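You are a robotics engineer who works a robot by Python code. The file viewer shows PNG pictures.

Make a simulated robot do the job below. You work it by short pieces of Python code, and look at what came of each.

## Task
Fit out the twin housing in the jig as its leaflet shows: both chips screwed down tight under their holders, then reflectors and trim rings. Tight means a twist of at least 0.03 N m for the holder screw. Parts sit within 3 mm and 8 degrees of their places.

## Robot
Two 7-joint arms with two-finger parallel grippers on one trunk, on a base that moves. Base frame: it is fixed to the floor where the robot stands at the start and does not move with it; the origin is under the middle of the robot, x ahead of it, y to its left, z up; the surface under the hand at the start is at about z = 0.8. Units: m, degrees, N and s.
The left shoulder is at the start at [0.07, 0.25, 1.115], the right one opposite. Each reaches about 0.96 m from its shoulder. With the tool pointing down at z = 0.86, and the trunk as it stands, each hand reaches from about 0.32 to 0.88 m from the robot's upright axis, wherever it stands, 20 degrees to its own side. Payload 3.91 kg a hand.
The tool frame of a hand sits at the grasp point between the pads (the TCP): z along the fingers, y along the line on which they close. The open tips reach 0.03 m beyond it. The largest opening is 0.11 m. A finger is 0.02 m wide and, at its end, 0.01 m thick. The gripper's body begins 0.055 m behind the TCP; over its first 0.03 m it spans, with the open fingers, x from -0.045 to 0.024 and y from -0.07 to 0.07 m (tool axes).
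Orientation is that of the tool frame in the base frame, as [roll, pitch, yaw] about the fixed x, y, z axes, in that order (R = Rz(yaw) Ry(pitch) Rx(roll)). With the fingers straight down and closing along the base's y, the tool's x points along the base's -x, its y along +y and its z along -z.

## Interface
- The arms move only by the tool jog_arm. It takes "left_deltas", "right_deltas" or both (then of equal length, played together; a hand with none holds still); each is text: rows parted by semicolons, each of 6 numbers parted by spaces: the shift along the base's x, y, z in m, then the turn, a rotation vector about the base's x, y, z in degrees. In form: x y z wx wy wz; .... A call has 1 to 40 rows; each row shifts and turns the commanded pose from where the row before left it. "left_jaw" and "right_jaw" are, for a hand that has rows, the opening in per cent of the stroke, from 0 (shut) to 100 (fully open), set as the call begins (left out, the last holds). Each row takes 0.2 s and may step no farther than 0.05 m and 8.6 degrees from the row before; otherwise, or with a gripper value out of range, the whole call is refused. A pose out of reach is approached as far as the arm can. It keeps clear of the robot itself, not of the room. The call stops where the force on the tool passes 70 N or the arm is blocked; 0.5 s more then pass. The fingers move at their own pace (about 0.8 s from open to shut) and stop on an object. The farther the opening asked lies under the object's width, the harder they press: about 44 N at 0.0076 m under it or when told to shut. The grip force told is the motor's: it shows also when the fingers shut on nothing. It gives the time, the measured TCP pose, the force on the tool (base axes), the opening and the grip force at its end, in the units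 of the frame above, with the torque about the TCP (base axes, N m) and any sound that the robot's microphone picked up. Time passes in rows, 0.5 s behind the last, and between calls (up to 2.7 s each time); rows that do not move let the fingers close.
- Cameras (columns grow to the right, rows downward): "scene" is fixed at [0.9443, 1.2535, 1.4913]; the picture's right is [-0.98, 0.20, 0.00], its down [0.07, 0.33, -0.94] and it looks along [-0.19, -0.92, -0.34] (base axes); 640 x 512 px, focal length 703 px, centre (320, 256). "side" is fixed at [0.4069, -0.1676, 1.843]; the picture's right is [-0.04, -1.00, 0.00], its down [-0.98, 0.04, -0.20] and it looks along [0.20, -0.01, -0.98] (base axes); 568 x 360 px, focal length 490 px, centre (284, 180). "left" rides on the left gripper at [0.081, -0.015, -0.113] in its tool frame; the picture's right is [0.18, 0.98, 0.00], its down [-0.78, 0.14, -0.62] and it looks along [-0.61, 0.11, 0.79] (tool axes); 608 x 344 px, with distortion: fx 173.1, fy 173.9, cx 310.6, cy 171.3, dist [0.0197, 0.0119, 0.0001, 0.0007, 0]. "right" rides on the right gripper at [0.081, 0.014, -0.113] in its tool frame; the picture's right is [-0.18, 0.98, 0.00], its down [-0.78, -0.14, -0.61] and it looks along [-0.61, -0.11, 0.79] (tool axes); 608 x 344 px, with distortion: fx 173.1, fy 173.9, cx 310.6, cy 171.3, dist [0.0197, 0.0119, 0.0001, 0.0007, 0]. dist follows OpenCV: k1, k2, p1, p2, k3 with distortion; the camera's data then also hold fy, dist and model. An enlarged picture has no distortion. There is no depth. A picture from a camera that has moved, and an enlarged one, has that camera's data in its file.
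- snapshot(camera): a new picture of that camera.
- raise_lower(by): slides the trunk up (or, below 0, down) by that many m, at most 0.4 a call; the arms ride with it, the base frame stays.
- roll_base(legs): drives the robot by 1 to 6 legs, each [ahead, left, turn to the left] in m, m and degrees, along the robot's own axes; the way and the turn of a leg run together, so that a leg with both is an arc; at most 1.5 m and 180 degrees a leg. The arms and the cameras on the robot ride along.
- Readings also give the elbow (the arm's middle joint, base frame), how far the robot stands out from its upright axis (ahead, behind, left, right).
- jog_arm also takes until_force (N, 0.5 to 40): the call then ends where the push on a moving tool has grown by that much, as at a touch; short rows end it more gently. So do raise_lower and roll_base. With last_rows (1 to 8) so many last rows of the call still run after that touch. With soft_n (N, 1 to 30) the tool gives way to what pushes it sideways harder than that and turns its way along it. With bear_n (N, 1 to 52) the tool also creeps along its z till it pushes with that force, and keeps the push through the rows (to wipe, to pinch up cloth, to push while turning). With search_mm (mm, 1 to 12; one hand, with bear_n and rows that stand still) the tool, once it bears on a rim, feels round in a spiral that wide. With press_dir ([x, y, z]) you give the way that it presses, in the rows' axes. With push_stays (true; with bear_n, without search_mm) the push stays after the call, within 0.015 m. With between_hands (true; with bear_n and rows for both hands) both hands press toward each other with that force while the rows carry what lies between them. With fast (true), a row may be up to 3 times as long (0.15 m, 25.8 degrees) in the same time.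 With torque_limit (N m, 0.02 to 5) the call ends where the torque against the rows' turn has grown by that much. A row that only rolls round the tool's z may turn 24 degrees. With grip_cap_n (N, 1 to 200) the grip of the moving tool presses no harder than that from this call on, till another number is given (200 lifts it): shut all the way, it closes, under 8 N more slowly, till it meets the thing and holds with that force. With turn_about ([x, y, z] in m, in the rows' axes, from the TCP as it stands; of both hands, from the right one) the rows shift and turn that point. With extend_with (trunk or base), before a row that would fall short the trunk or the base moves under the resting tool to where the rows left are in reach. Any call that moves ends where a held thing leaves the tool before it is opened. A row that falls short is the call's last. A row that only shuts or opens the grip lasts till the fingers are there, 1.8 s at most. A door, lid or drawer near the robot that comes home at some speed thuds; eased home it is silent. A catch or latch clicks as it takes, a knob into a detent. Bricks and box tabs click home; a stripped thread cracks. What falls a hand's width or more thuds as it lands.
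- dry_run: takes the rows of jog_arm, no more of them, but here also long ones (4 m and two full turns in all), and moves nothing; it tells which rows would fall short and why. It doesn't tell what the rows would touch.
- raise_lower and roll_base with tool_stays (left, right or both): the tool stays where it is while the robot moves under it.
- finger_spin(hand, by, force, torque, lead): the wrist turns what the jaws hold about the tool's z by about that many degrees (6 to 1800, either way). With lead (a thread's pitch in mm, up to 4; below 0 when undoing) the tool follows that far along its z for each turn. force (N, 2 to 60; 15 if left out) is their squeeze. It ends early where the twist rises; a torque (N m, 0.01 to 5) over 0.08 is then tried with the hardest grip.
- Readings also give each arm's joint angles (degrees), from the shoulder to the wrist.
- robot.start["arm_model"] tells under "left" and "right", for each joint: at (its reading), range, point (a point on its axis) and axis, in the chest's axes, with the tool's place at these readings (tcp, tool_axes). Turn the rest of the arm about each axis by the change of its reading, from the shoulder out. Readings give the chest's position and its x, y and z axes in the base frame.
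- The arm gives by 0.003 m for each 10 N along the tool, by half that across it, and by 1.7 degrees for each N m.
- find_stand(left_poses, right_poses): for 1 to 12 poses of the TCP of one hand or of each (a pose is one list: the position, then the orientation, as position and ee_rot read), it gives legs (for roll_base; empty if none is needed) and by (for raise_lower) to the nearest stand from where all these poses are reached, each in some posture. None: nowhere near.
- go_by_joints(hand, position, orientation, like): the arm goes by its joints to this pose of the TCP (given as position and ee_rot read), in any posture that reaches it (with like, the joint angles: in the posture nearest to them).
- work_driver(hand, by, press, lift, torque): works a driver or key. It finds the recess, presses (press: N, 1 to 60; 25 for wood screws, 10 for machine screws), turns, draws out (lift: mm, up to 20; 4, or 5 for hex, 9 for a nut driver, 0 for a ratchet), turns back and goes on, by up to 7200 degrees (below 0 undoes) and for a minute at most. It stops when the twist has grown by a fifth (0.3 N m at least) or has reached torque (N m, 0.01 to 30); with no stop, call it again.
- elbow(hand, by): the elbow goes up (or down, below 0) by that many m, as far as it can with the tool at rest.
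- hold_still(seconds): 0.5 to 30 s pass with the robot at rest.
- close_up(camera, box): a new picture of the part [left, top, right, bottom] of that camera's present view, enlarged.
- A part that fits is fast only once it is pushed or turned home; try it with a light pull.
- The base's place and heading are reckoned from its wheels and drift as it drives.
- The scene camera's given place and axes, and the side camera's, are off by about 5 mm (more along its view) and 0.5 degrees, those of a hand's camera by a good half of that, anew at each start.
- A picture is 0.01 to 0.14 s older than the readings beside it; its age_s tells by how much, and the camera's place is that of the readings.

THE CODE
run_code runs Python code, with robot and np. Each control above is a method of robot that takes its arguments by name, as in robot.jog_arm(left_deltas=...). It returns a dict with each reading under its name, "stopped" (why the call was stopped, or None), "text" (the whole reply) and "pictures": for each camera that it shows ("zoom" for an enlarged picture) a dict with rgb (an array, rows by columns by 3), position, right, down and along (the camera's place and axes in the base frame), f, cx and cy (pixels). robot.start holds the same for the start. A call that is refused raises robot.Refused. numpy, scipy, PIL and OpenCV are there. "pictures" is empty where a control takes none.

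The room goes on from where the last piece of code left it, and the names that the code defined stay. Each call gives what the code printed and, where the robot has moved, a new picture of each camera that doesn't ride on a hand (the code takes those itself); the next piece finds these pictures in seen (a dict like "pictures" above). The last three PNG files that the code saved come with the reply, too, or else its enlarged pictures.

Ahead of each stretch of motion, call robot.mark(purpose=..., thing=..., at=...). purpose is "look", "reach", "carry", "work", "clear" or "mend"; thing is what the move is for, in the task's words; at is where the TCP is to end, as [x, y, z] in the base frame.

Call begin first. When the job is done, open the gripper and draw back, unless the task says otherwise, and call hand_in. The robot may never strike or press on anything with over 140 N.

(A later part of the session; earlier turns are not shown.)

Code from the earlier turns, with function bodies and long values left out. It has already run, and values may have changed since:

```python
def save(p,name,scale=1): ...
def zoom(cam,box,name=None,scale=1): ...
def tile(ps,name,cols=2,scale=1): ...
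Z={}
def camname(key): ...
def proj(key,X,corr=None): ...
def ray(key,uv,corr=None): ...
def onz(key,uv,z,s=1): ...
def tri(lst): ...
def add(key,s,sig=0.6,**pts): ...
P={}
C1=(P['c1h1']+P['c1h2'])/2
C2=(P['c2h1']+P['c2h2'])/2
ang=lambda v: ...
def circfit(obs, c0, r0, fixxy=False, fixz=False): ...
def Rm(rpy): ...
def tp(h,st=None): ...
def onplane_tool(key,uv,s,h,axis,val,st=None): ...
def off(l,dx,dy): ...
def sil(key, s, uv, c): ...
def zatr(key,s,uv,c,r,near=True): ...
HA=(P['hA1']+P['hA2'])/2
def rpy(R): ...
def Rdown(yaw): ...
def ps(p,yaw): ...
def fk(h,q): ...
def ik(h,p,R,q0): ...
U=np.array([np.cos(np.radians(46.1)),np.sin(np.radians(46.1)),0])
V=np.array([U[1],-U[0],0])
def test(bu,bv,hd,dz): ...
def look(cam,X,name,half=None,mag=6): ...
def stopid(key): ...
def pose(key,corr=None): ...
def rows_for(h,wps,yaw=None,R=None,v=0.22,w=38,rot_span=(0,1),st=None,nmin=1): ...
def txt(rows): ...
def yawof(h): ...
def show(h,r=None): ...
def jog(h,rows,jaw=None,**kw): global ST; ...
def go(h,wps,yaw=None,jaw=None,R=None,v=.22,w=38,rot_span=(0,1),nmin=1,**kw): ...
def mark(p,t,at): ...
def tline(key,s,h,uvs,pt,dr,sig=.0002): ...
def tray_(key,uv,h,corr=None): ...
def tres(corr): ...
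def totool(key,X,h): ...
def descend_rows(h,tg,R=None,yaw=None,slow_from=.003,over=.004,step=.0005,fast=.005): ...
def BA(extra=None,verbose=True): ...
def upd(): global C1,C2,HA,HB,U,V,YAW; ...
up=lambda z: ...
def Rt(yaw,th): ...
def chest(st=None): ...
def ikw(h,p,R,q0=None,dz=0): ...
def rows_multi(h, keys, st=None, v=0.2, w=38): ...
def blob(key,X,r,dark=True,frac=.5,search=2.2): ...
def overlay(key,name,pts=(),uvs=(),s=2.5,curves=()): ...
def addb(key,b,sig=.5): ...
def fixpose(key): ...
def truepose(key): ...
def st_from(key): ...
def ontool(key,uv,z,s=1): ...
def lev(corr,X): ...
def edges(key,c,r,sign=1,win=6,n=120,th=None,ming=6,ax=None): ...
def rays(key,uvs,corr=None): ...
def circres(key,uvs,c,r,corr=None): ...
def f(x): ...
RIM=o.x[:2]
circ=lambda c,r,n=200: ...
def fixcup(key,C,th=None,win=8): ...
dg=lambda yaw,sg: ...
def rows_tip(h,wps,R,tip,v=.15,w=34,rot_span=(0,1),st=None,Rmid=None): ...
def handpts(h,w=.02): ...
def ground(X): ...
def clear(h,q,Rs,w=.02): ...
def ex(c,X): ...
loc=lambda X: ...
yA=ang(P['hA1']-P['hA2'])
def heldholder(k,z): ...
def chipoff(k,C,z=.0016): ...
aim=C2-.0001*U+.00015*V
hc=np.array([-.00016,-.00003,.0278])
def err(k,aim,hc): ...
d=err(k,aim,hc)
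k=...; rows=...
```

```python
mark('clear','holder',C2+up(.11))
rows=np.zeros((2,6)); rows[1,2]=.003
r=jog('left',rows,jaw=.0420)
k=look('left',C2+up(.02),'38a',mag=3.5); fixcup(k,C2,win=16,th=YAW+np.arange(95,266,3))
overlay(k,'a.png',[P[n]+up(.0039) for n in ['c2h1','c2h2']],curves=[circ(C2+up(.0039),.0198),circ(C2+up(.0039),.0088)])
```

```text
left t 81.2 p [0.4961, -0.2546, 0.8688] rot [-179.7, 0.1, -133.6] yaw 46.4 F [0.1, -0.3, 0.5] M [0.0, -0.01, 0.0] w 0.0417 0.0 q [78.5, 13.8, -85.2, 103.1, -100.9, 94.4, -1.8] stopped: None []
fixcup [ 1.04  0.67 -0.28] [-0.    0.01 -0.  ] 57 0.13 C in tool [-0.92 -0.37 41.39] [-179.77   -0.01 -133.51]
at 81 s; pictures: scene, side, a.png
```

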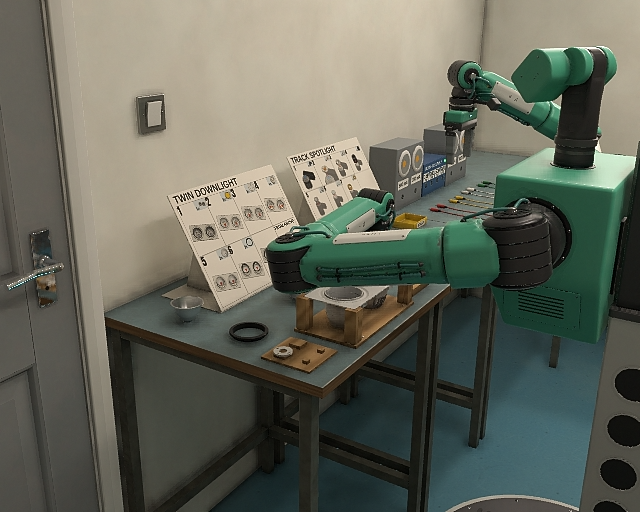

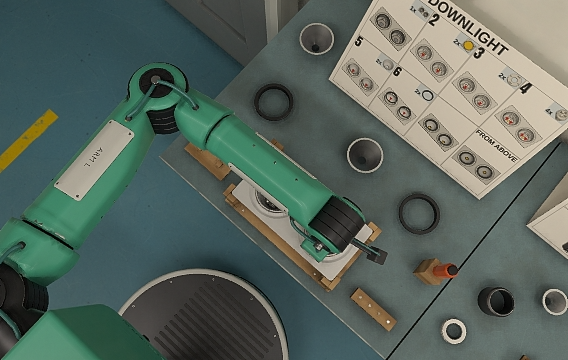

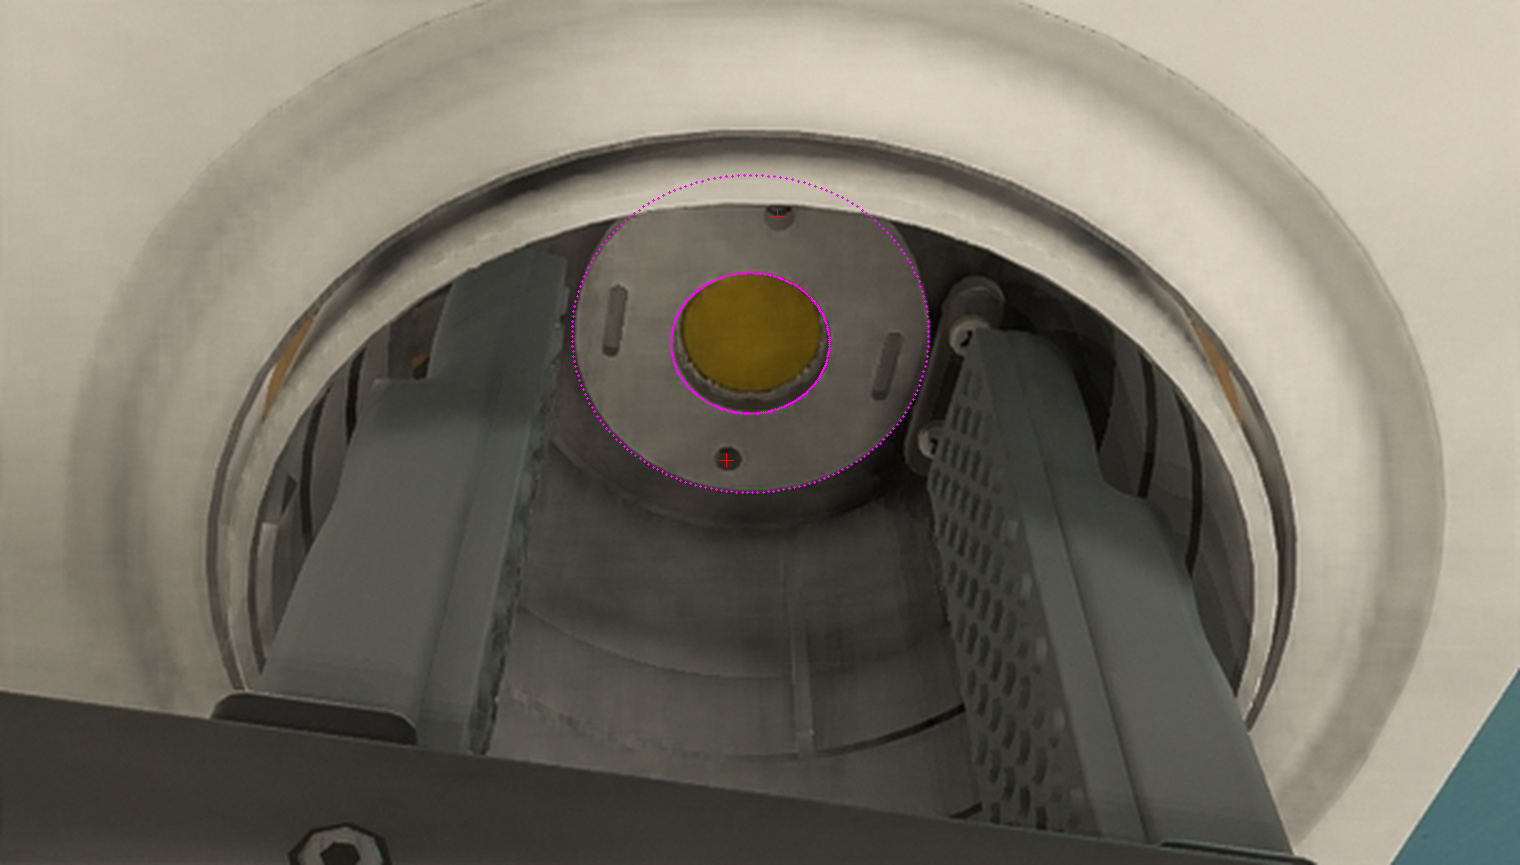

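```python
st=st_from('left_38a'); p=st['left_position']
rows=rows_for('left',[p+up(.045),C2+up(.112)+.012*U,C1+up(.125),HA+up(.115)-.075*U,HA+up(.075)-.008*U,HA+up(.0282+.016)],yA,v=.2,rot_span=(.3,.92),st=st)
q_=p+np.cumsum(rows[:,:3],0); print(len(rows),[c[0] for c in clear('left',q_,[Rdown(44)]*len(q_),.042)],((q_-C2)[:5]*1000).round())
mark('reach','holder',HA+up(.0282))
r=jog('left',rows)
k=look('left',HA+up(.005)-.01*U,'39a',mag=2.6)
b={n:blob(k,P[n],.0015,search=3) for n in ['hA1','hA2']}; overlay(k,'a.png',[P[n] for n in list(b)+['ra','rb','rc','rd','tR','tB','tT','tL','pa','pb','pc','pd']],b.values())
k=look('side',C2,'39',mag=6); overlay(k,'b.png',[P[n]+up(.0039) for n in ['c2h1','c2h2']],s=3)
```

```text
15 [-32, -11, 15, 27, 33, 36, 37, 34, 28, 101, 91, 77, 48, 43, 27] [[ -1.  -0.  57.]
 [ -1.  -0.  77.]
 [  3.   3. 104.]
 [ 16.  17. 116.]
 [ 37.  41. 121.]]
left t 85.1 p [0.7428, -0.0356, 0.862] rot [-179.9, 0.1, -138.6] yaw 41.4 F [0.2, -0.2, -0.7] M [0.06, -0.01, -0.04] w 0.0417 0.1 q [73.1, 58.0, -78.2, 114.7, -99.4, 91.1, -39.5] stopped: None []
at 85 s; pictures: scene, side, a.png, b.png
```

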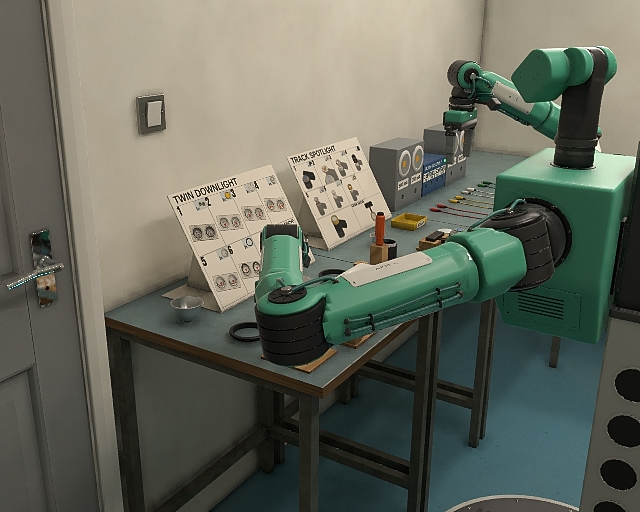

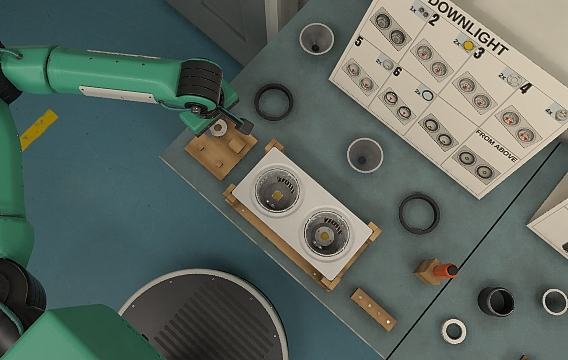

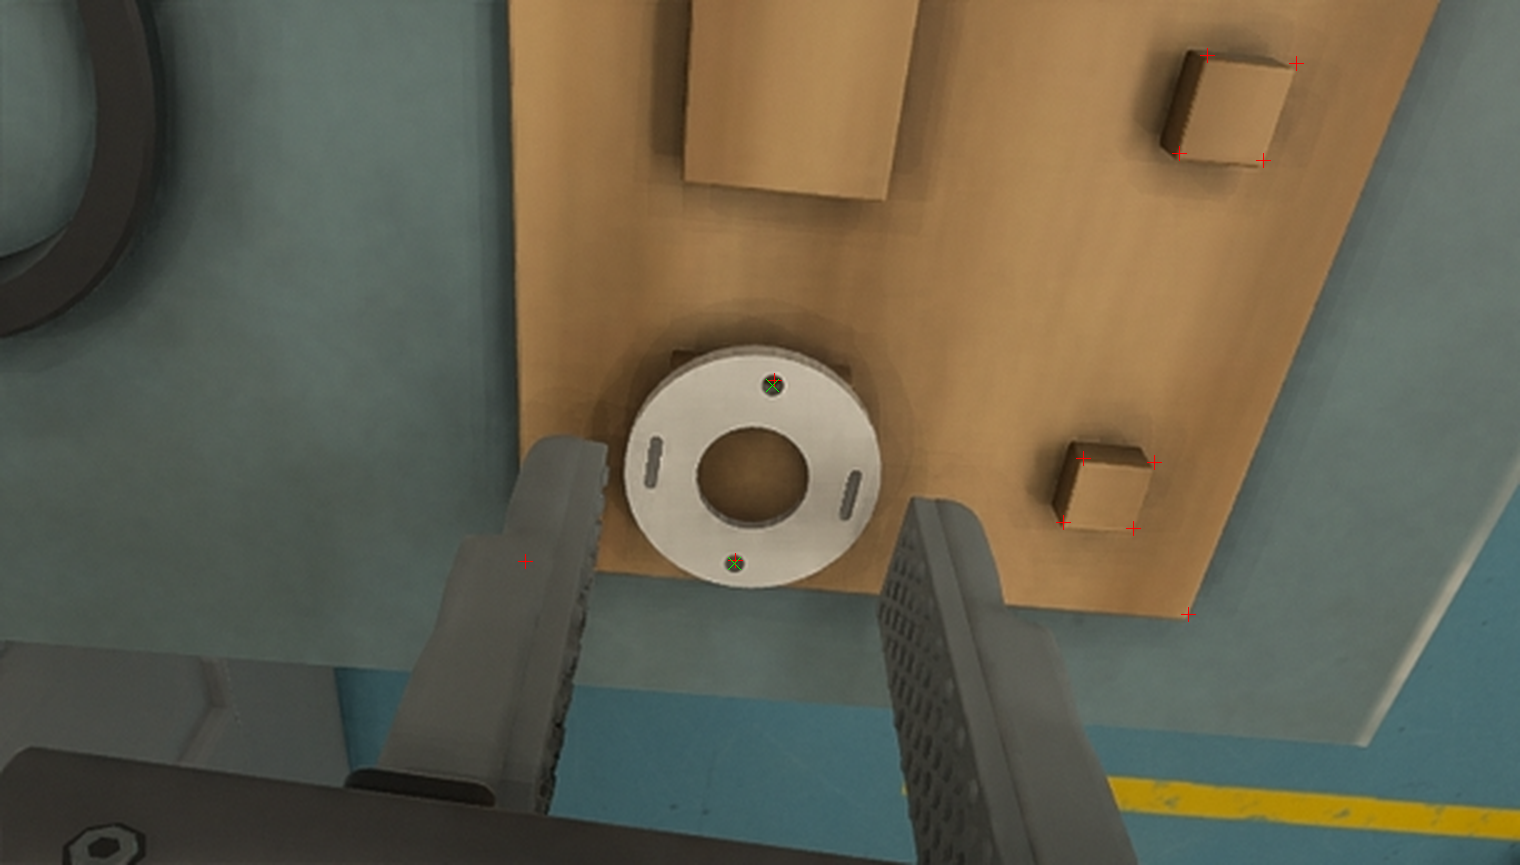

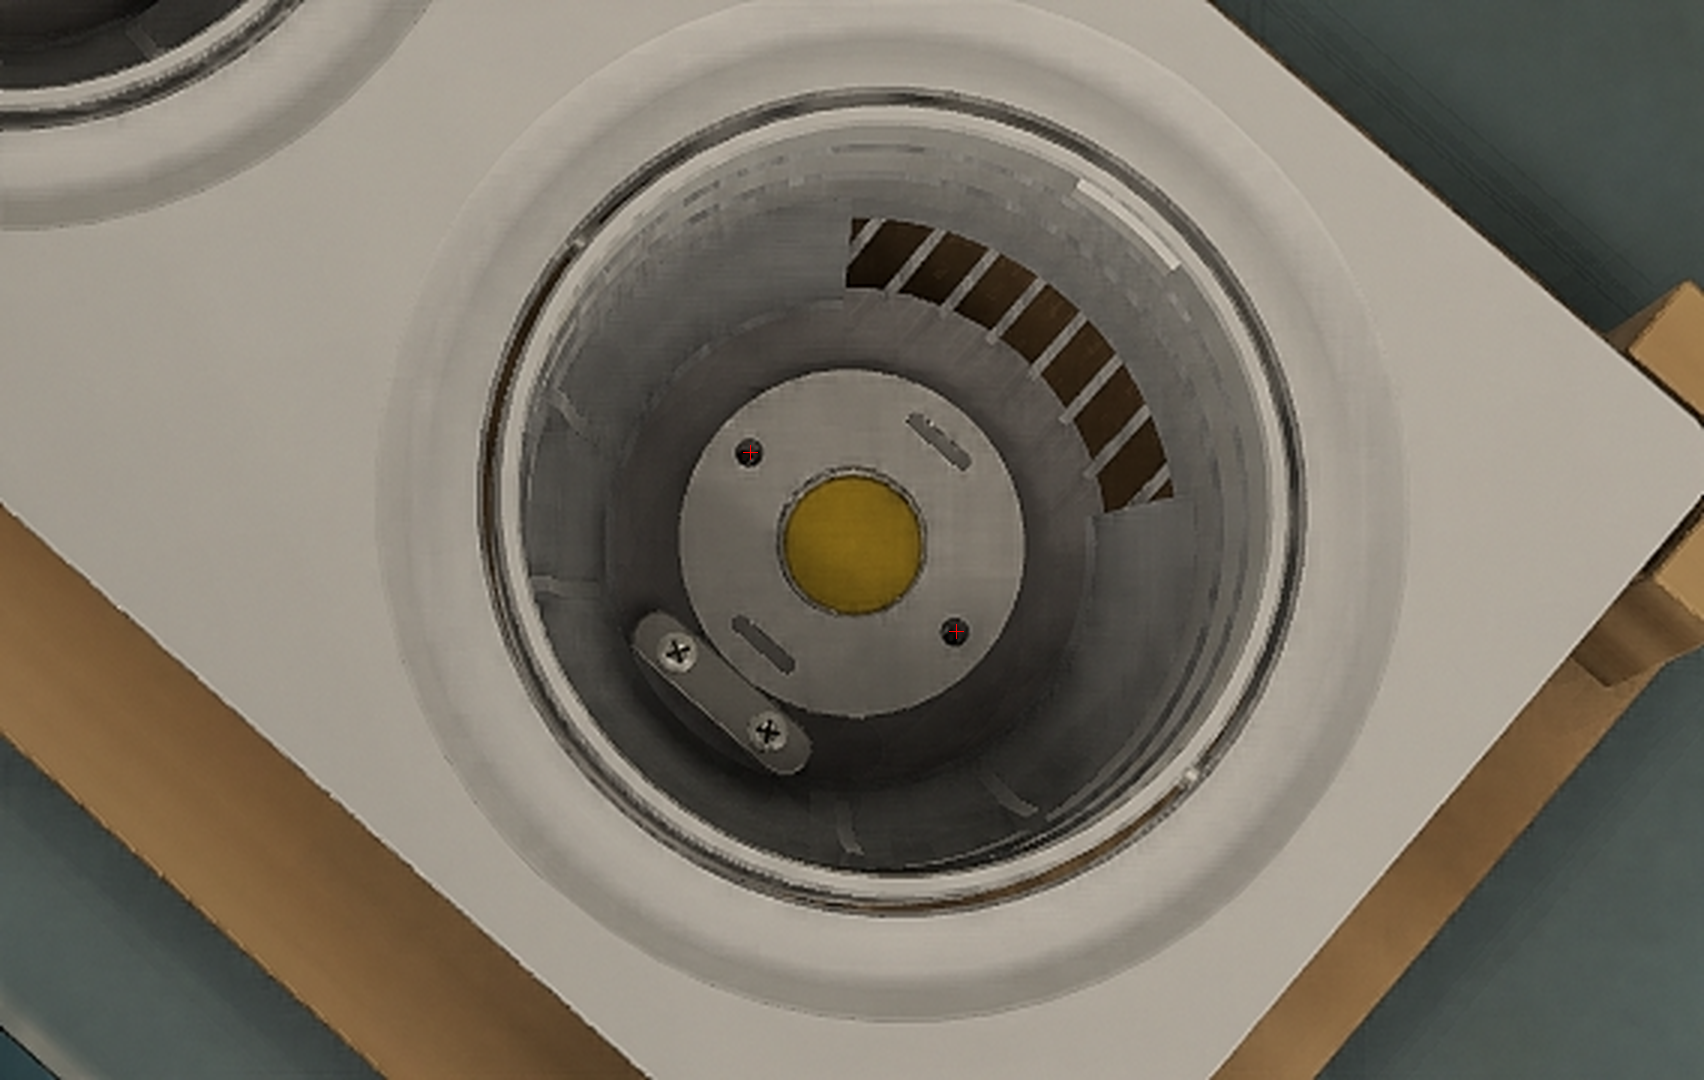

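```python
k='left_39a'; addb(k,b); add(k,2.5,sig=.9,tL=(1187,618),pb=(1204,58),pc=(1293,68),pd=(1260,166),pa=(1177,158),rb=(1082,459),rc=(1153,466),rd=(1132,531),ra=(1062,526)); fixpose(k)
rows=rows_for('left',[HA+up(.0279)],yA,v=.03,st=st_from(k)); print(rows.sum(0),len(rows))
r=jog('left',rows,jaw=.048)
k=look('left',HA-.01*U,'40a',mag=2.6)
b={n:blob(k,P[n],.0015,search=3) for n in ['hA1','hA2']}; overlay(k,'a.png',[P[n] for n in list(b)+['ra','rb','rc','rd','tR','tB','tT','tL','pa','pb','pc','pd']],b.values())
```

```text
fix [ 0.21 -0.4  -0.22] [ 0.03 -0.01  0.04] max res 1.5
[-0.0006  0.0003 -0.0175  0.0547  0.0774 -0.023 ] 4
left t 86.2 p [0.7429, -0.0359, 0.8444] rot [-180.0, 0.1, -138.6] yaw 41.4 F [0.4, -0.6, 0.3] M [0.01, 0.0, 0.0] w 0.0474 0.0 q [73.1, 58.0, -80.7, 114.3, -100.4, 89.0, -39.4] stopped: None []
at 86 s; pictures: scene, side, a.png
```

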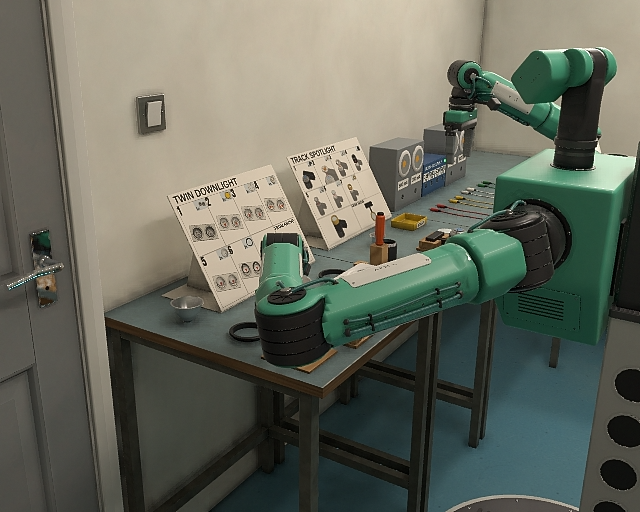

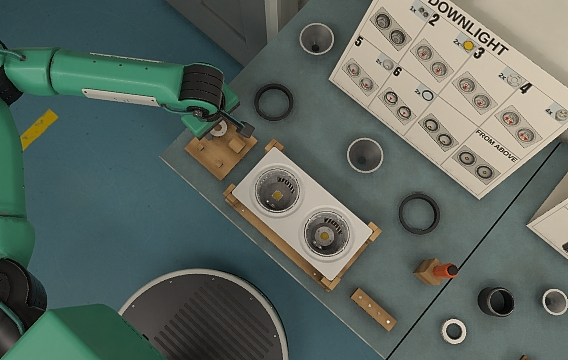

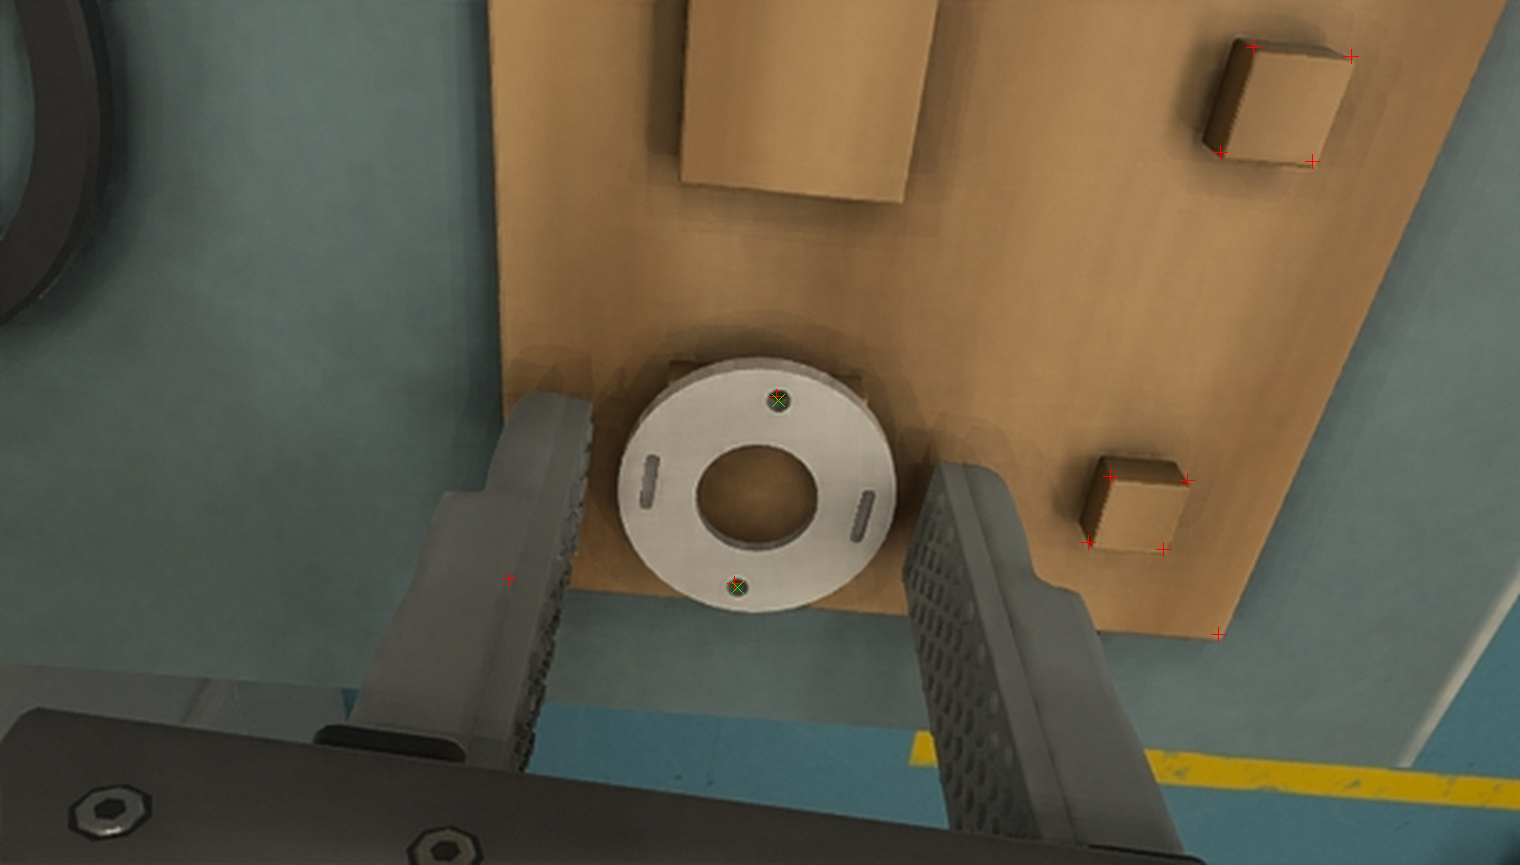

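```python
k='left_40a'; addb(k,b); add(k,2.5,sig=.9,tL=(1222,639),pb=(1254,50),pc=(1354,61),pd=(1314,167),pa=(1221,158),rb=(1113,478),rc=(1189,485),rd=(1165,553),ra=(1090,547)); fixpose(k)
ht=totool(k,HA,'left'); print(ht*1000); p,R=truepose(k)
assert .0266<ht[2]<.0290
r=jog('left',np.zeros((4,6)),jaw=0,grip_cap_n=10)
k=look('left',HA,'41b',mag=6); hc,ha=heldholder(k,ht[2])
assert .038<r['left_grip_width']<.040 and abs(ha)<2
st={'left_position':p,'left_ee_rot':r['left_ee_rot']}
mark('carry','holder',C1+up(.04))
rows=rows_for('left',[p+up(.035),p+up(.09)-.06*U,C1+up(.116)+.045*U,C1+up(.096)],YAW,v=.15,rot_span=(.15,.9),st=st)
q_=p+np.cumsum(rows[:,:3],0); print(len(rows),[c[0] for c in clear('left',q_,[Rdown(44)]*len(q_),.04)])
r=jog('left',rows)
k=look('left',C1+up(.03),'42a',mag=4); fixcup(k,C1,win=16,th=YAW+np.arange(95,266,3))
b={n:blob(k,P[n],.0011) for n in ['c1h2']}; print(b,proj(k,P['c1h2']))
overlay(k,'a.png',[P[n] for n in ['c1h1','c1h2']],b.values(),curves=[circ(C1+up(RIM[0]),RIM[1])])
hc,ha=heldholder(k,ht[2])
```

```text
fix [-0.24 -0.46 -0.13] [ 0.04 -0.04  0.04] max res 1.2
[-0.1925  0.3742 28.0396]
left t 88.0 p [0.7416, -0.0368, 0.8439] rot [179.8, 0.2, -138.6] yaw 41.4 F [0.4, -0.2, 0.5] M [0.02, 0.0, 0.02] w 0.0383 10.4 q [73.1, 57.9, -80.7, 114.3, -100.3, 89.1, -39.4] stopped: None []
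held [-0.88  0.11 28.04] angle in tool 0.09 dist 31.09
12 [11, 28, 47, 68, 84, 90, 110, 27, 28, 23, 14, 8]
left t 91.4 p [0.586, -0.1603, 0.921] rot [-179.8, 0.1, -134.0] yaw 46.0 F [-0.6, 0.7, 0.7] M [0.02, 0.0, 0.01] w 0.0383 10.1 q [81.2, 32.3, -79.3, 115.5, -94.6, 98.5, -8.4] stopped: None []
fixcup [ 0.34 -2.2   0.06] [0.02 0.02 0.01] 57 0.19 C in tool [ 0.63 -0.58 94.07] [-179.78    0.1  -133.71]
{'c1h2': array([311.161 ,  88.2067])} [310.975   88.0577]
held [-0.96  0.13 28.04] angle in tool 0.10 dist 31.15
at 91 s; pictures: scene, side, a.png
```

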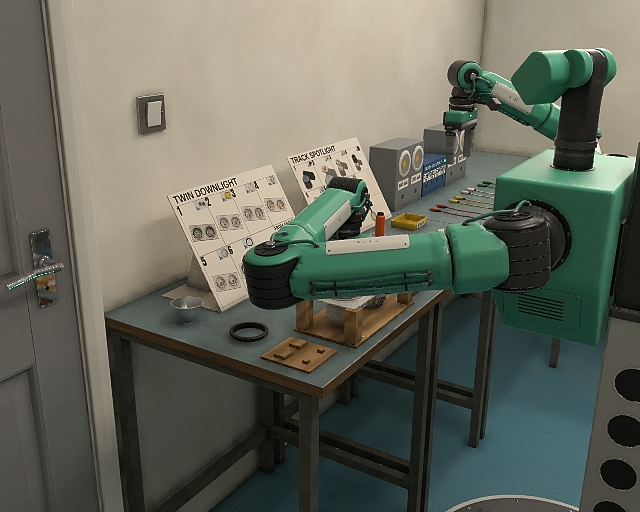

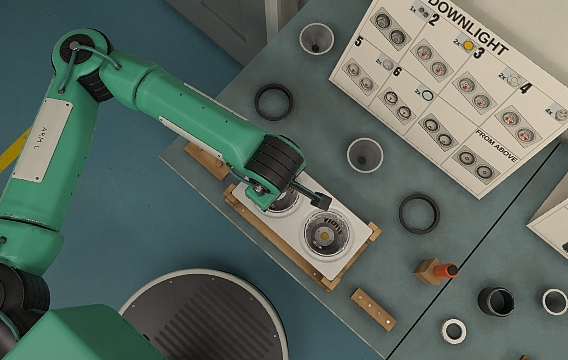

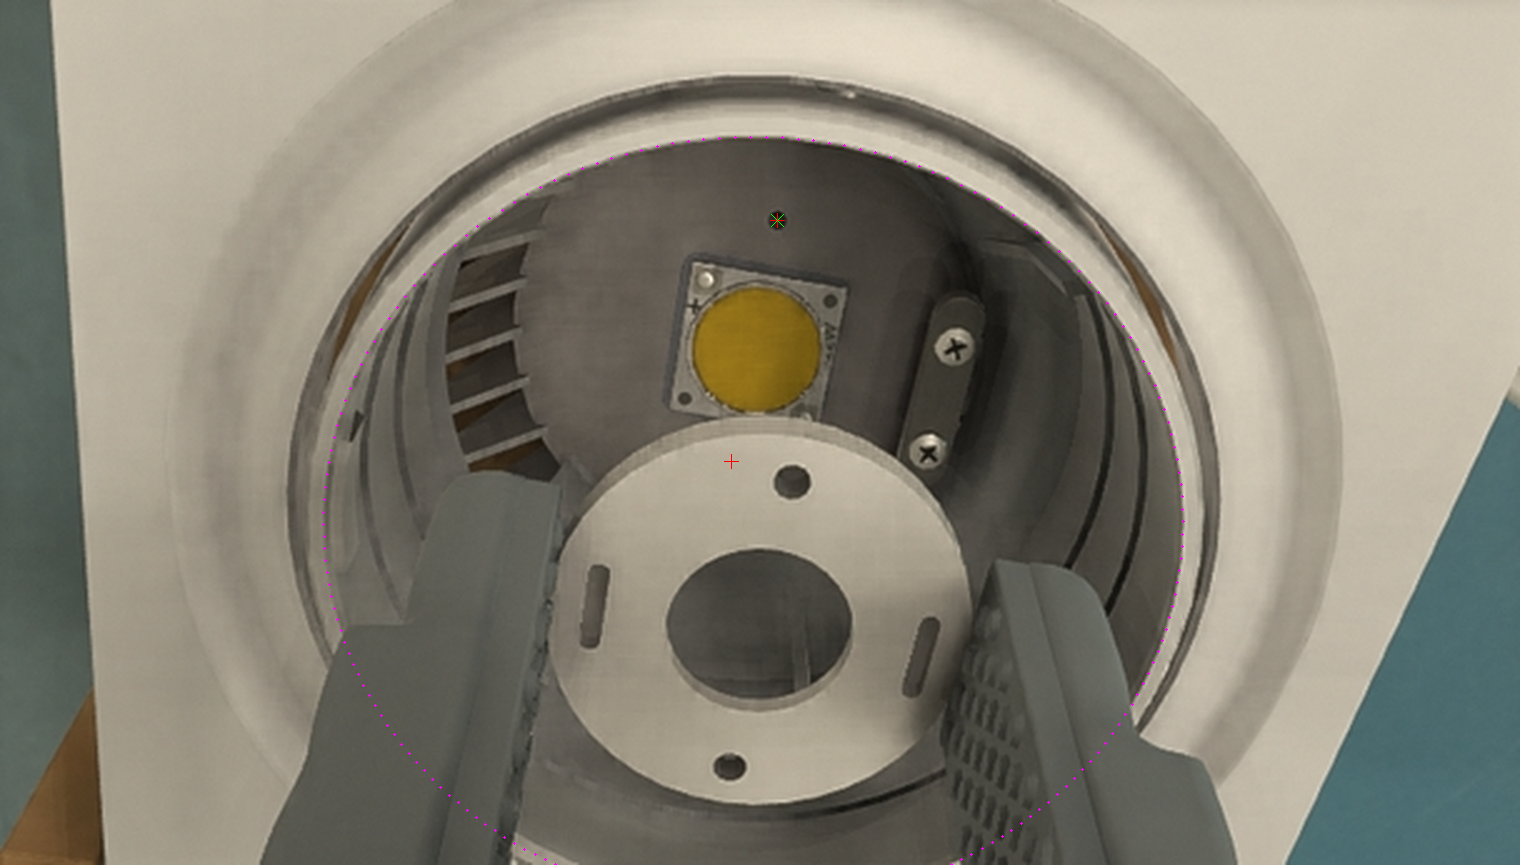

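```python
k='left_42a'; addb(k,b); fixcup(k,C1,th=YAW+np.arange(95,266,3)); chipoff(k,C1,.0011)
aim=C1+.00005*U-.00015*V
Tg=aim-Rdown(YAW)@np.r_[hc[:2],0]+up(.0390)
rows=rows_for('left',[Tg+up(.03),Tg],YAW,v=.05,rot_span=(0,.5),st=st_from(k)); print(rows.sum(0),len(rows))
r=jog('left',rows)
k=look('left',C1+up(.02),'43a',mag=3.5); fixcup(k,C1,win=16,th=YAW+np.arange(95,266,3)); d=err(k,aim,hc)
overlay(k,'a.png',[P[n] for n in ['c1h1','c1h2']],curves=[circ(C1+up(RIM[0]),RIM[1])])
```

```text
fixcup [ 0.36 -2.17  0.05] [ 0.03  0.01 -0.  ] 56 0.17 C in tool [ 0.61 -0.56 94.08] [-179.76    0.09 -133.71]
chip u,v [ 0.1  -0.37] yaw err 0.03 dist 21.66
[-0.0003 -0.0016 -0.0551  0.0958  0.235   0.137 ] 8
left t 93.4 p [0.5845, -0.1612, 0.866] rot [179.8, -0.1, -133.4] yaw 46.6 F [0.2, 0.0, 0.1] M [-0.01, -0.02, -0.01] w 0.0383 10.1 q [76.6, 32.5, -82.5, 114.4, -100.1, 94.7, -9.2] stopped: None []
fixcup [ 0.42 -0.02  0.12] [ 0.    0.01 -0.  ] 57 0.11 C in tool [-0.43 -0.21 39.13] [ 179.63   -0.16 -133.45]
err u,v,z [-0.5   0.15 -7.43]
at 93 s; pictures: scene, side, a.png
```

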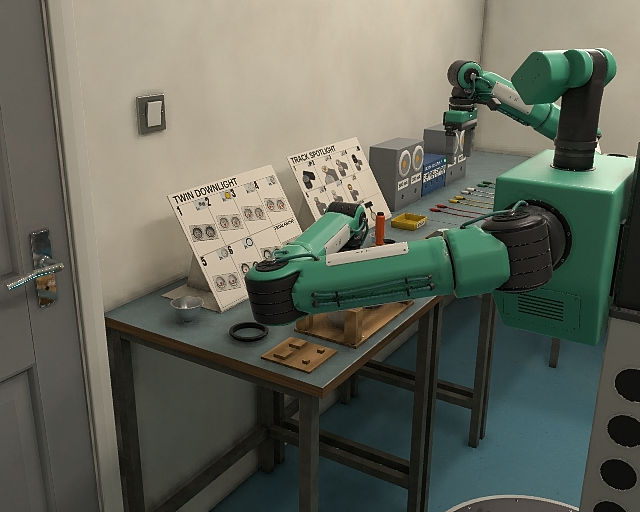

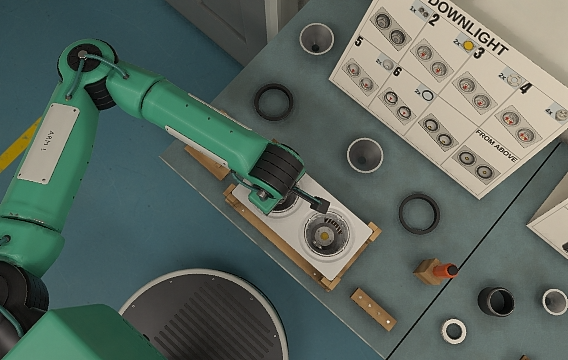

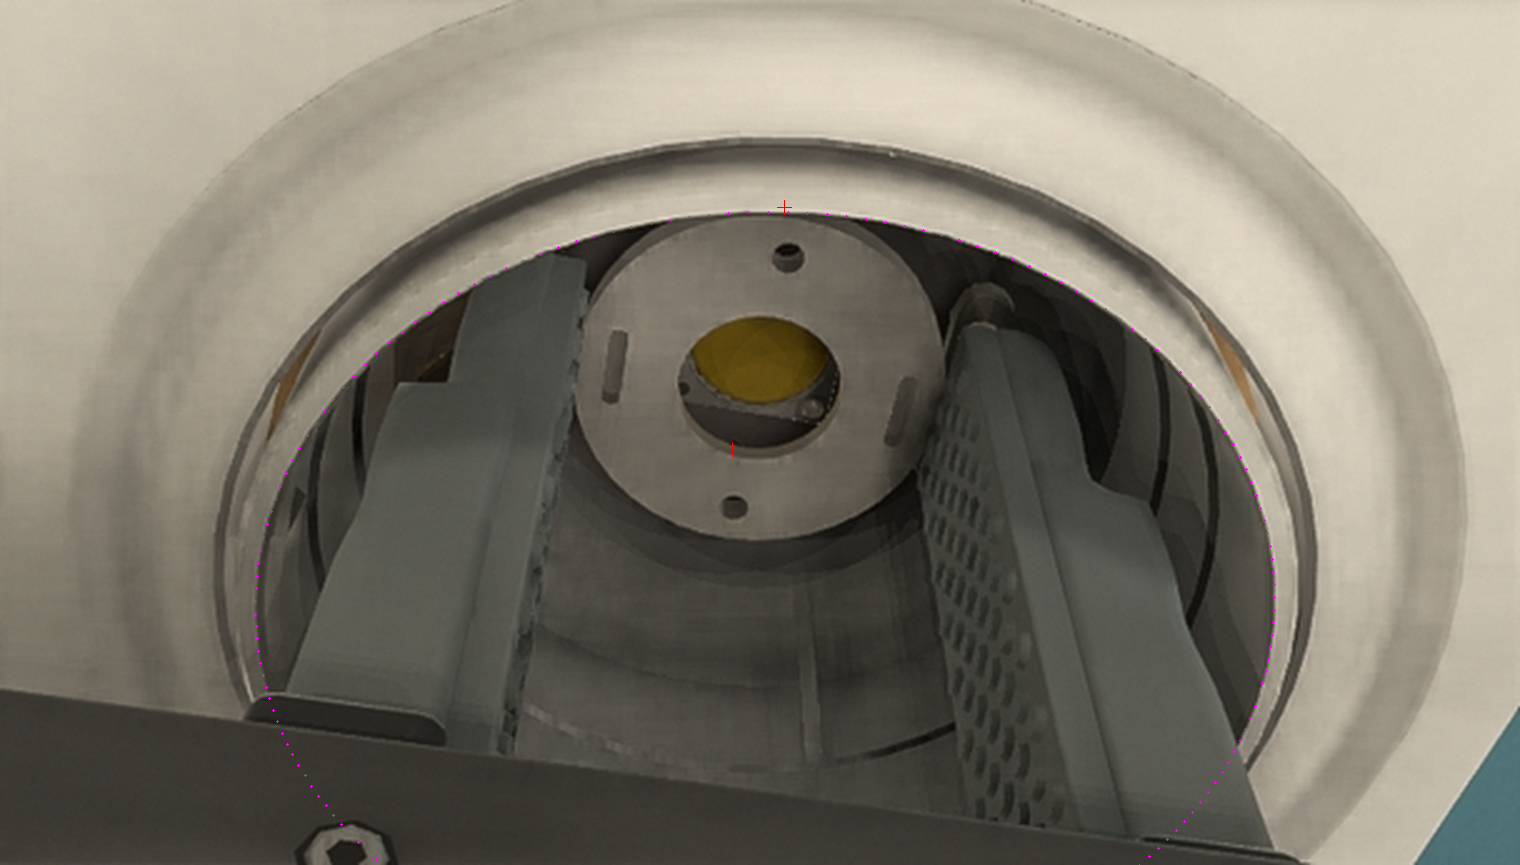

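```python
rows=np.zeros((1,6)); rows[0,:2]=d[:2]*.85; rows[0,2]=-.0007
r=jog('left',rows)
k=look('left',C1+up(.02),'44a',mag=3.5); fixcup(k,C1,win=16,th=YAW+np.arange(95,266,3)); d=err(k,aim,hc)
if np.linalg.norm(d[:2])<.00042:
    mark('clear','holder',C1+up(.11))
    rows=np.zeros((2,6)); rows[1,2]=.003
    r=jog('left',rows,jaw=.0420)
    k=look('left',C1+up(.02),'45a',mag=3.5); fixcup(k,C1,win=16,th=YAW+np.arange(95,266,3))
    overlay(k,'a.png',[P[n]+up(.0039) for n in ['c1h1','c1h2']],curves=[circ(C1+up(.0039),.0198),circ(C1+up(.0039),.0088)])
```

```text
left t 93.8 p [0.5852, -0.1622, 0.8653] rot [179.8, -0.1, -133.4] yaw 46.6 F [0.1, -0.1, 1.0] M [-0.03, -0.01, -0.02] w 0.0383 10.2 q [76.5, 32.3, -82.6, 114.2, -100.2, 94.6, -9.1] stopped: None []
fixcup [ 0.3  -0.84 -0.29] [ 0.02  0.   -0.  ] 57 0.15 C in tool [-1.8  -0.04 38.38] [ 179.67   -0.14 -133.41]
err u,v,z [ 0.88 -0.02 -6.68]
at 94 s; pictures: scene, side, 308_zoom.png
```

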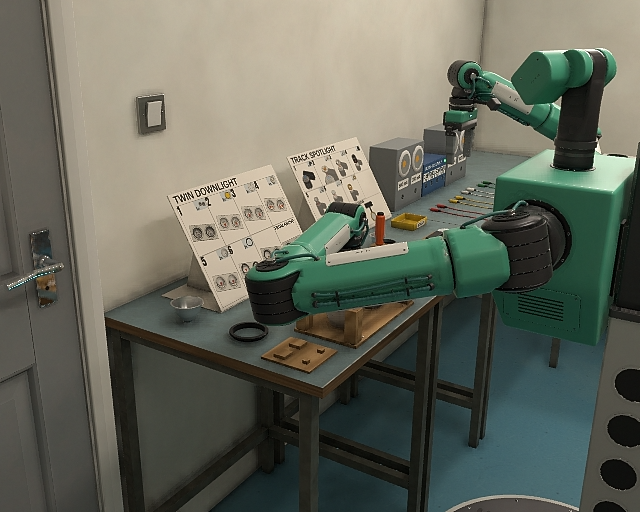

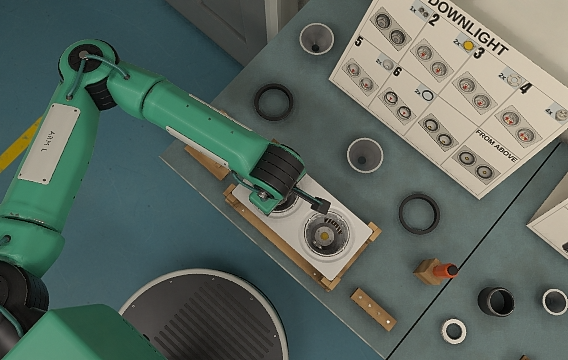

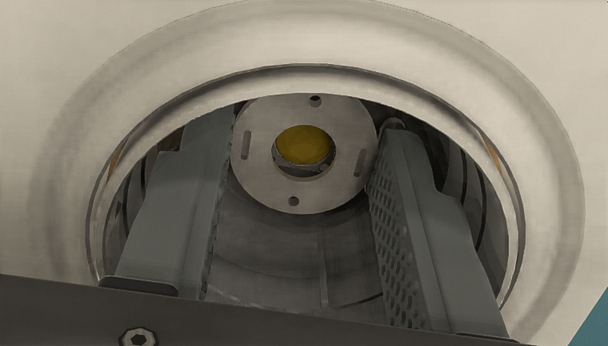

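```python
r=robot.hold_still(seconds=0.8); ST=r; show('left')
k=look('left',C1+up(.02),'44b',mag=3.5); fixcup(k,C1,win=16,th=YAW+np.arange(95,266,3)); d=err(k,aim,hc)
```

```text
left t 94.6 p [0.5851, -0.1621, 0.8653] rot [179.8, -0.1, -133.4] yaw 46.6 F [0.0, 0.1, 0.6] M [-0.02, -0.03, 0.02] w 0.0383 10.7 q [76.5, 32.3, -82.6, 114.3, -100.2, 94.6, -9.1] stopped: None []
fixcup [ 0.3  -0.89 -0.36] [ 0.02  0.   -0.  ] 57 0.16 C in tool [-1.83 -0.09 38.39] [ 179.66   -0.15 -133.42]
err u,v,z [ 0.9   0.03 -6.69]
at 95 s; pictures: scene, side, 312_zoom.png
```

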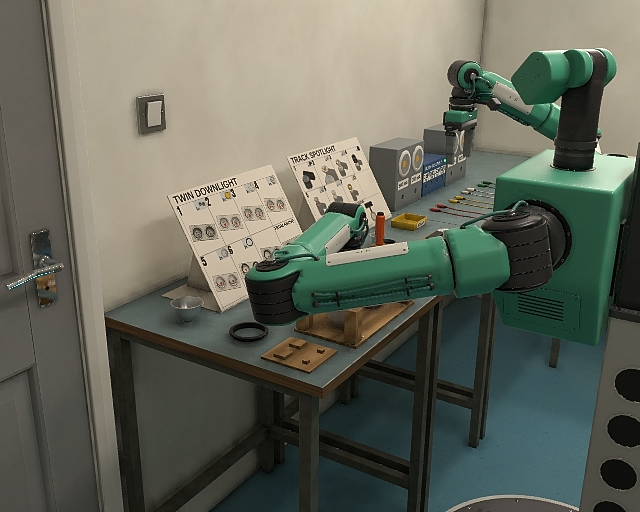

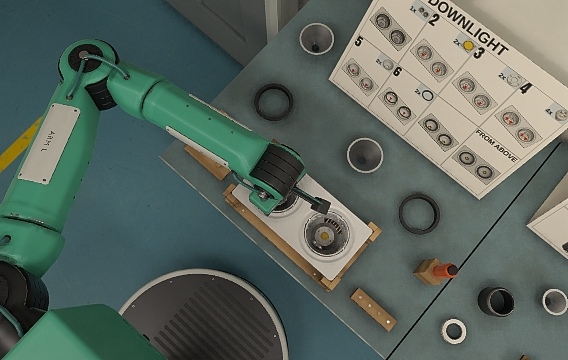

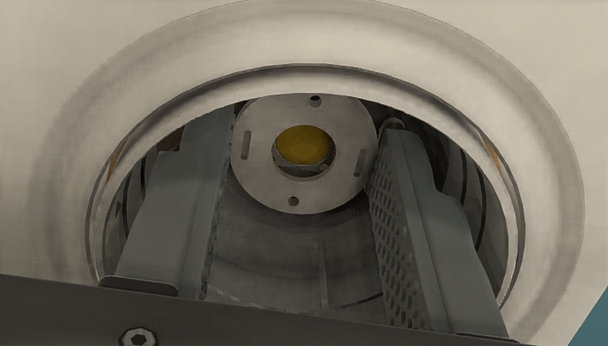

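```python
rows=np.zeros((1,6)); rows[0,:2]=d[:2]*.55
r=jog('left',rows)
k=look('left',C1+up(.02),'44c',mag=3.5); fixcup(k,C1,win=16,th=YAW+np.arange(95,266,3)); d=err(k,aim,hc)
if np.linalg.norm(d[:2])<.00045:
    mark('clear','holder',C1+up(.11))
    rows=np.zeros((2,6)); rows[1,2]=.003
    r=jog('left',rows,jaw=.0420)
    k=look('left',C1+up(.02),'45a',mag=3.5); fixcup(k,C1,win=16,th=YAW+np.arange(95,266,3))
    overlay(k,'a.png',[P[n]+up(.0039) for n in ['c1h1','c1h2']],curves=[circ(C1+up(.0039),.0198),circ(C1+up(.0039),.0088)])
```

```text
left t 95.1 p [0.5855, -0.1611, 0.8662] rot [179.8, -0.1, -133.4] yaw 46.6 F [0.0, -0.1, -0.2] M [0.02, 0.06, 0.01] w 0.0383 10.6 q [76.5, 32.4, -82.6, 114.4, -100.1, 94.6, -9.2] stopped: None []
fixcup [ 0.28 -0.09 -0.62] [ 0.01  0.01 -0.  ] 57 0.15 C in tool [-0.88 -0.23 38.48] [ 179.66   -0.15 -133.41]
err u,v,z [-0.05  0.18 -6.79]
left t 95.8 p [0.5873, -0.1606, 0.8673] rot [179.6, -0.1, -133.4] yaw 46.6 F [0.8, -0.1, 0.4] M [-0.01, 0.03, 0.01] w 0.0425 0.0 q [76.7, 32.4, -82.4, 114.3, -99.8, 94.8, -9.2] stopped: None []
fixcup [ 0.58  0.24 -0.96] [-0.    0.02  0.  ] 56 0.13 C in tool [-0.7   0.29 41.07] [ 179.66   -0.07 -133.4 ]
at 96 s; pictures: scene, side, a.png
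```

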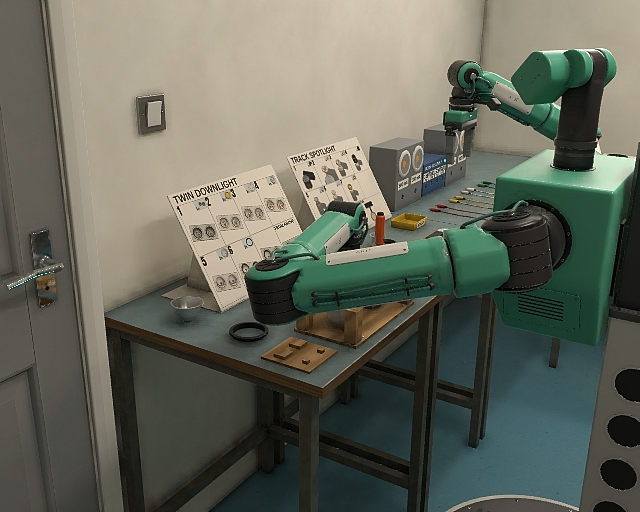

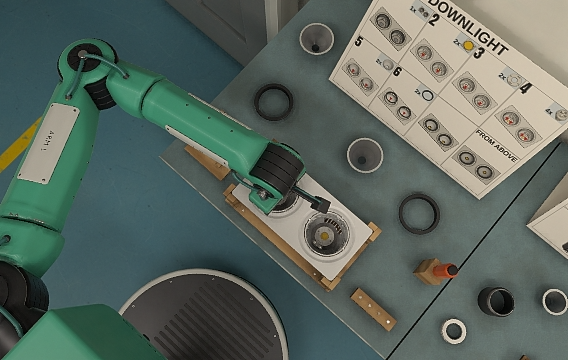

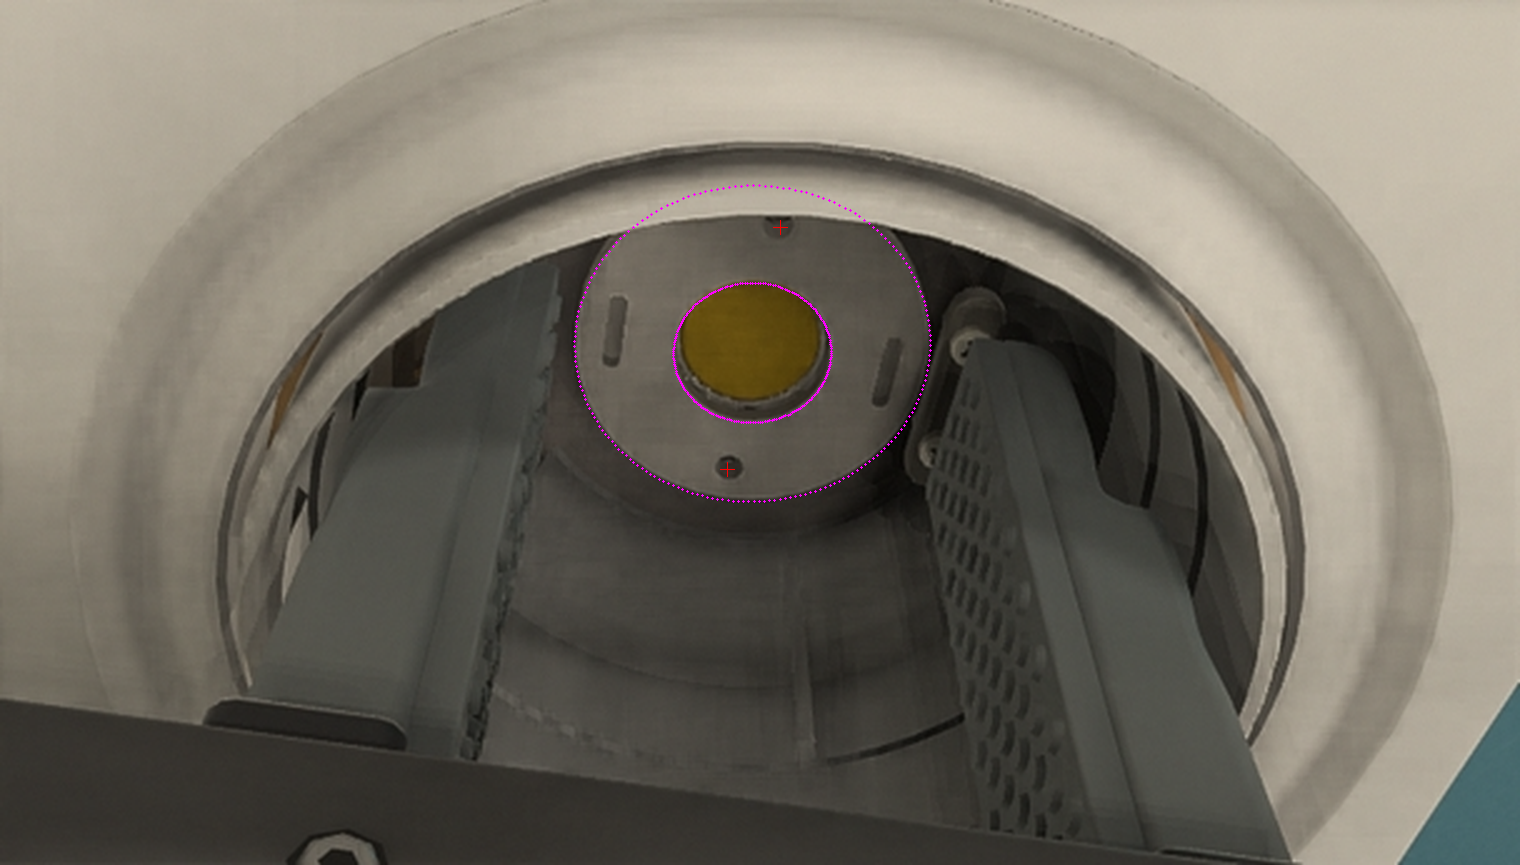

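```python
D=P['dtop'].copy(); DB=(P['db1']+P['db3'])/2; print(D,DB,[P[n] for n in('s1','s2','s3','s4')])
vs=np.array([onz('side_d',uv,D[2]-.0105,3) for uv in [(812,400),(913,437),(960,525),(937,615),(840,665),(750,630),(703,538),(722,445)]]); c=vs.mean(0)
an=np.array([ang(v-c) for v in vs]); a0=np.degrees(np.angle(np.exp(8j*np.radians(an)).mean()))/8; print(c,an,a0,np.linalg.norm(vs-c,axis=1))
yD=a0+22.5-90; print('yaw',yD)
def both(rl,rr,jl=None,jr=None,**kw):
    global ST
    n=max(len(rl),len(rr)); pad=lambda x:np.r_[x,np.zeros((n-len(x),6))]
    a={'left_deltas':txt(pad(rl)),'right_deltas':txt(pad(rr))}
    if jl is not None: a['left_jaw']=float(jl/.11*100)
    if jr is not None: a['right_jaw']=float(jr/.11*100)
    r=robot.jog_arm(**a,**kw); ST=r; show('left'); show('right'); return r
st=st_from('left_45a'); p=st['left_position']; park=.45*U+.70*V+up(1.05)
rl=rows_for('left',[p+up(.05),C1+up(.135)+.02*U+.02*V,park],-20,v=.2,rot_span=(.35,1),st=st)
Dh=np.r_[c[:2],D[2]+.04]
rr=rows_for('right',[Dh+up(.05)-.02*U,Dh],yD,v=.13,rot_span=(0,.9)); print(len(rl),len(rr))
n=max(len(rl),len(rr)); pad=lambda x:np.r_[x,np.zeros((n-len(x),6))]
print(robot.dry_run(left_deltas=txt(pad(rl)),right_deltas=txt(pad(rr)))['text'][:200])
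mark('reach','screwdriver',np.r_[c[:2],D[2]-.042])
r=both(rl,rr,jr=.05)
k=look('right',D-up(.02),'46a',mag=3); overlay(k,'a.png',[P[n] for n in ['dtop','db1','db2','db3','q1','q3','q2','q4','s1','s2','s3','s4']])
k=look('right',(C2+P['s2'])/2+.04*V,'46b',mag=2.2); overlay(k,'b.png',[P[n] for n in ['dtop','db1','db2','db3','q1','q3','q2','q4','q6','s1','s2','s3','s4','c2s1','c2s2']])
k=look('scene',D+up(.01),'46',mag=6); overlay(k,'c.png',[D],s=2.5); Z[k]['st']={a:ST[a] for a in ST if a.startswith('right')}
```

```text
[ 0.4166 -0.4611  0.9756] [ 0.4166 -0.4614  0.8862] [array([ 0.3715, -0.3201,  0.8231]), array([ 0.3548, -0.3374,  0.8231]), array([ 0.3384, -0.3548,  0.8231]), array([ 0.3218, -0.3722,  0.8231])]
[ 0.4166 -0.4612  0.9651] [   1.7126  -46.0955  -89.2769 -130.9937  178.4669  136.1262   90.6466   47.8923] 1.05798577469793 [0.0127 0.0127 0.0128 0.0128 0.0128 0.0127 0.0124 0.013 ]
yaw -66.44201422530207
17 14
every row is in reach
left t 100.2 p [0.8175, -0.1557, 1.0509] rot [-179.8, -0.4, 159.9] yaw -20.1 F [0.1, 0.1, -0.9] M [-0.01, 0.0, -0.01] w 0.0425 0.1 q [95.2, 40.0, -78.9, 85.1, -86.9, 104.5, -110.7] stopped: None []
right t 100.2 p [0.4157, -0.4601, 1.0163] rot [-179.9, -0.4, 113.4] yaw -66.6 F [0.1, 0.1, -0.1] M [0.0, 0.01, 0.02] w 0.0501 0.0 q [102.3, 49.0, -92.2, 103.7, -80.4, 94.9, -101.9] stopped: None []
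at 100 s; pictures: scene, side, a.png, b.png, c.png
```

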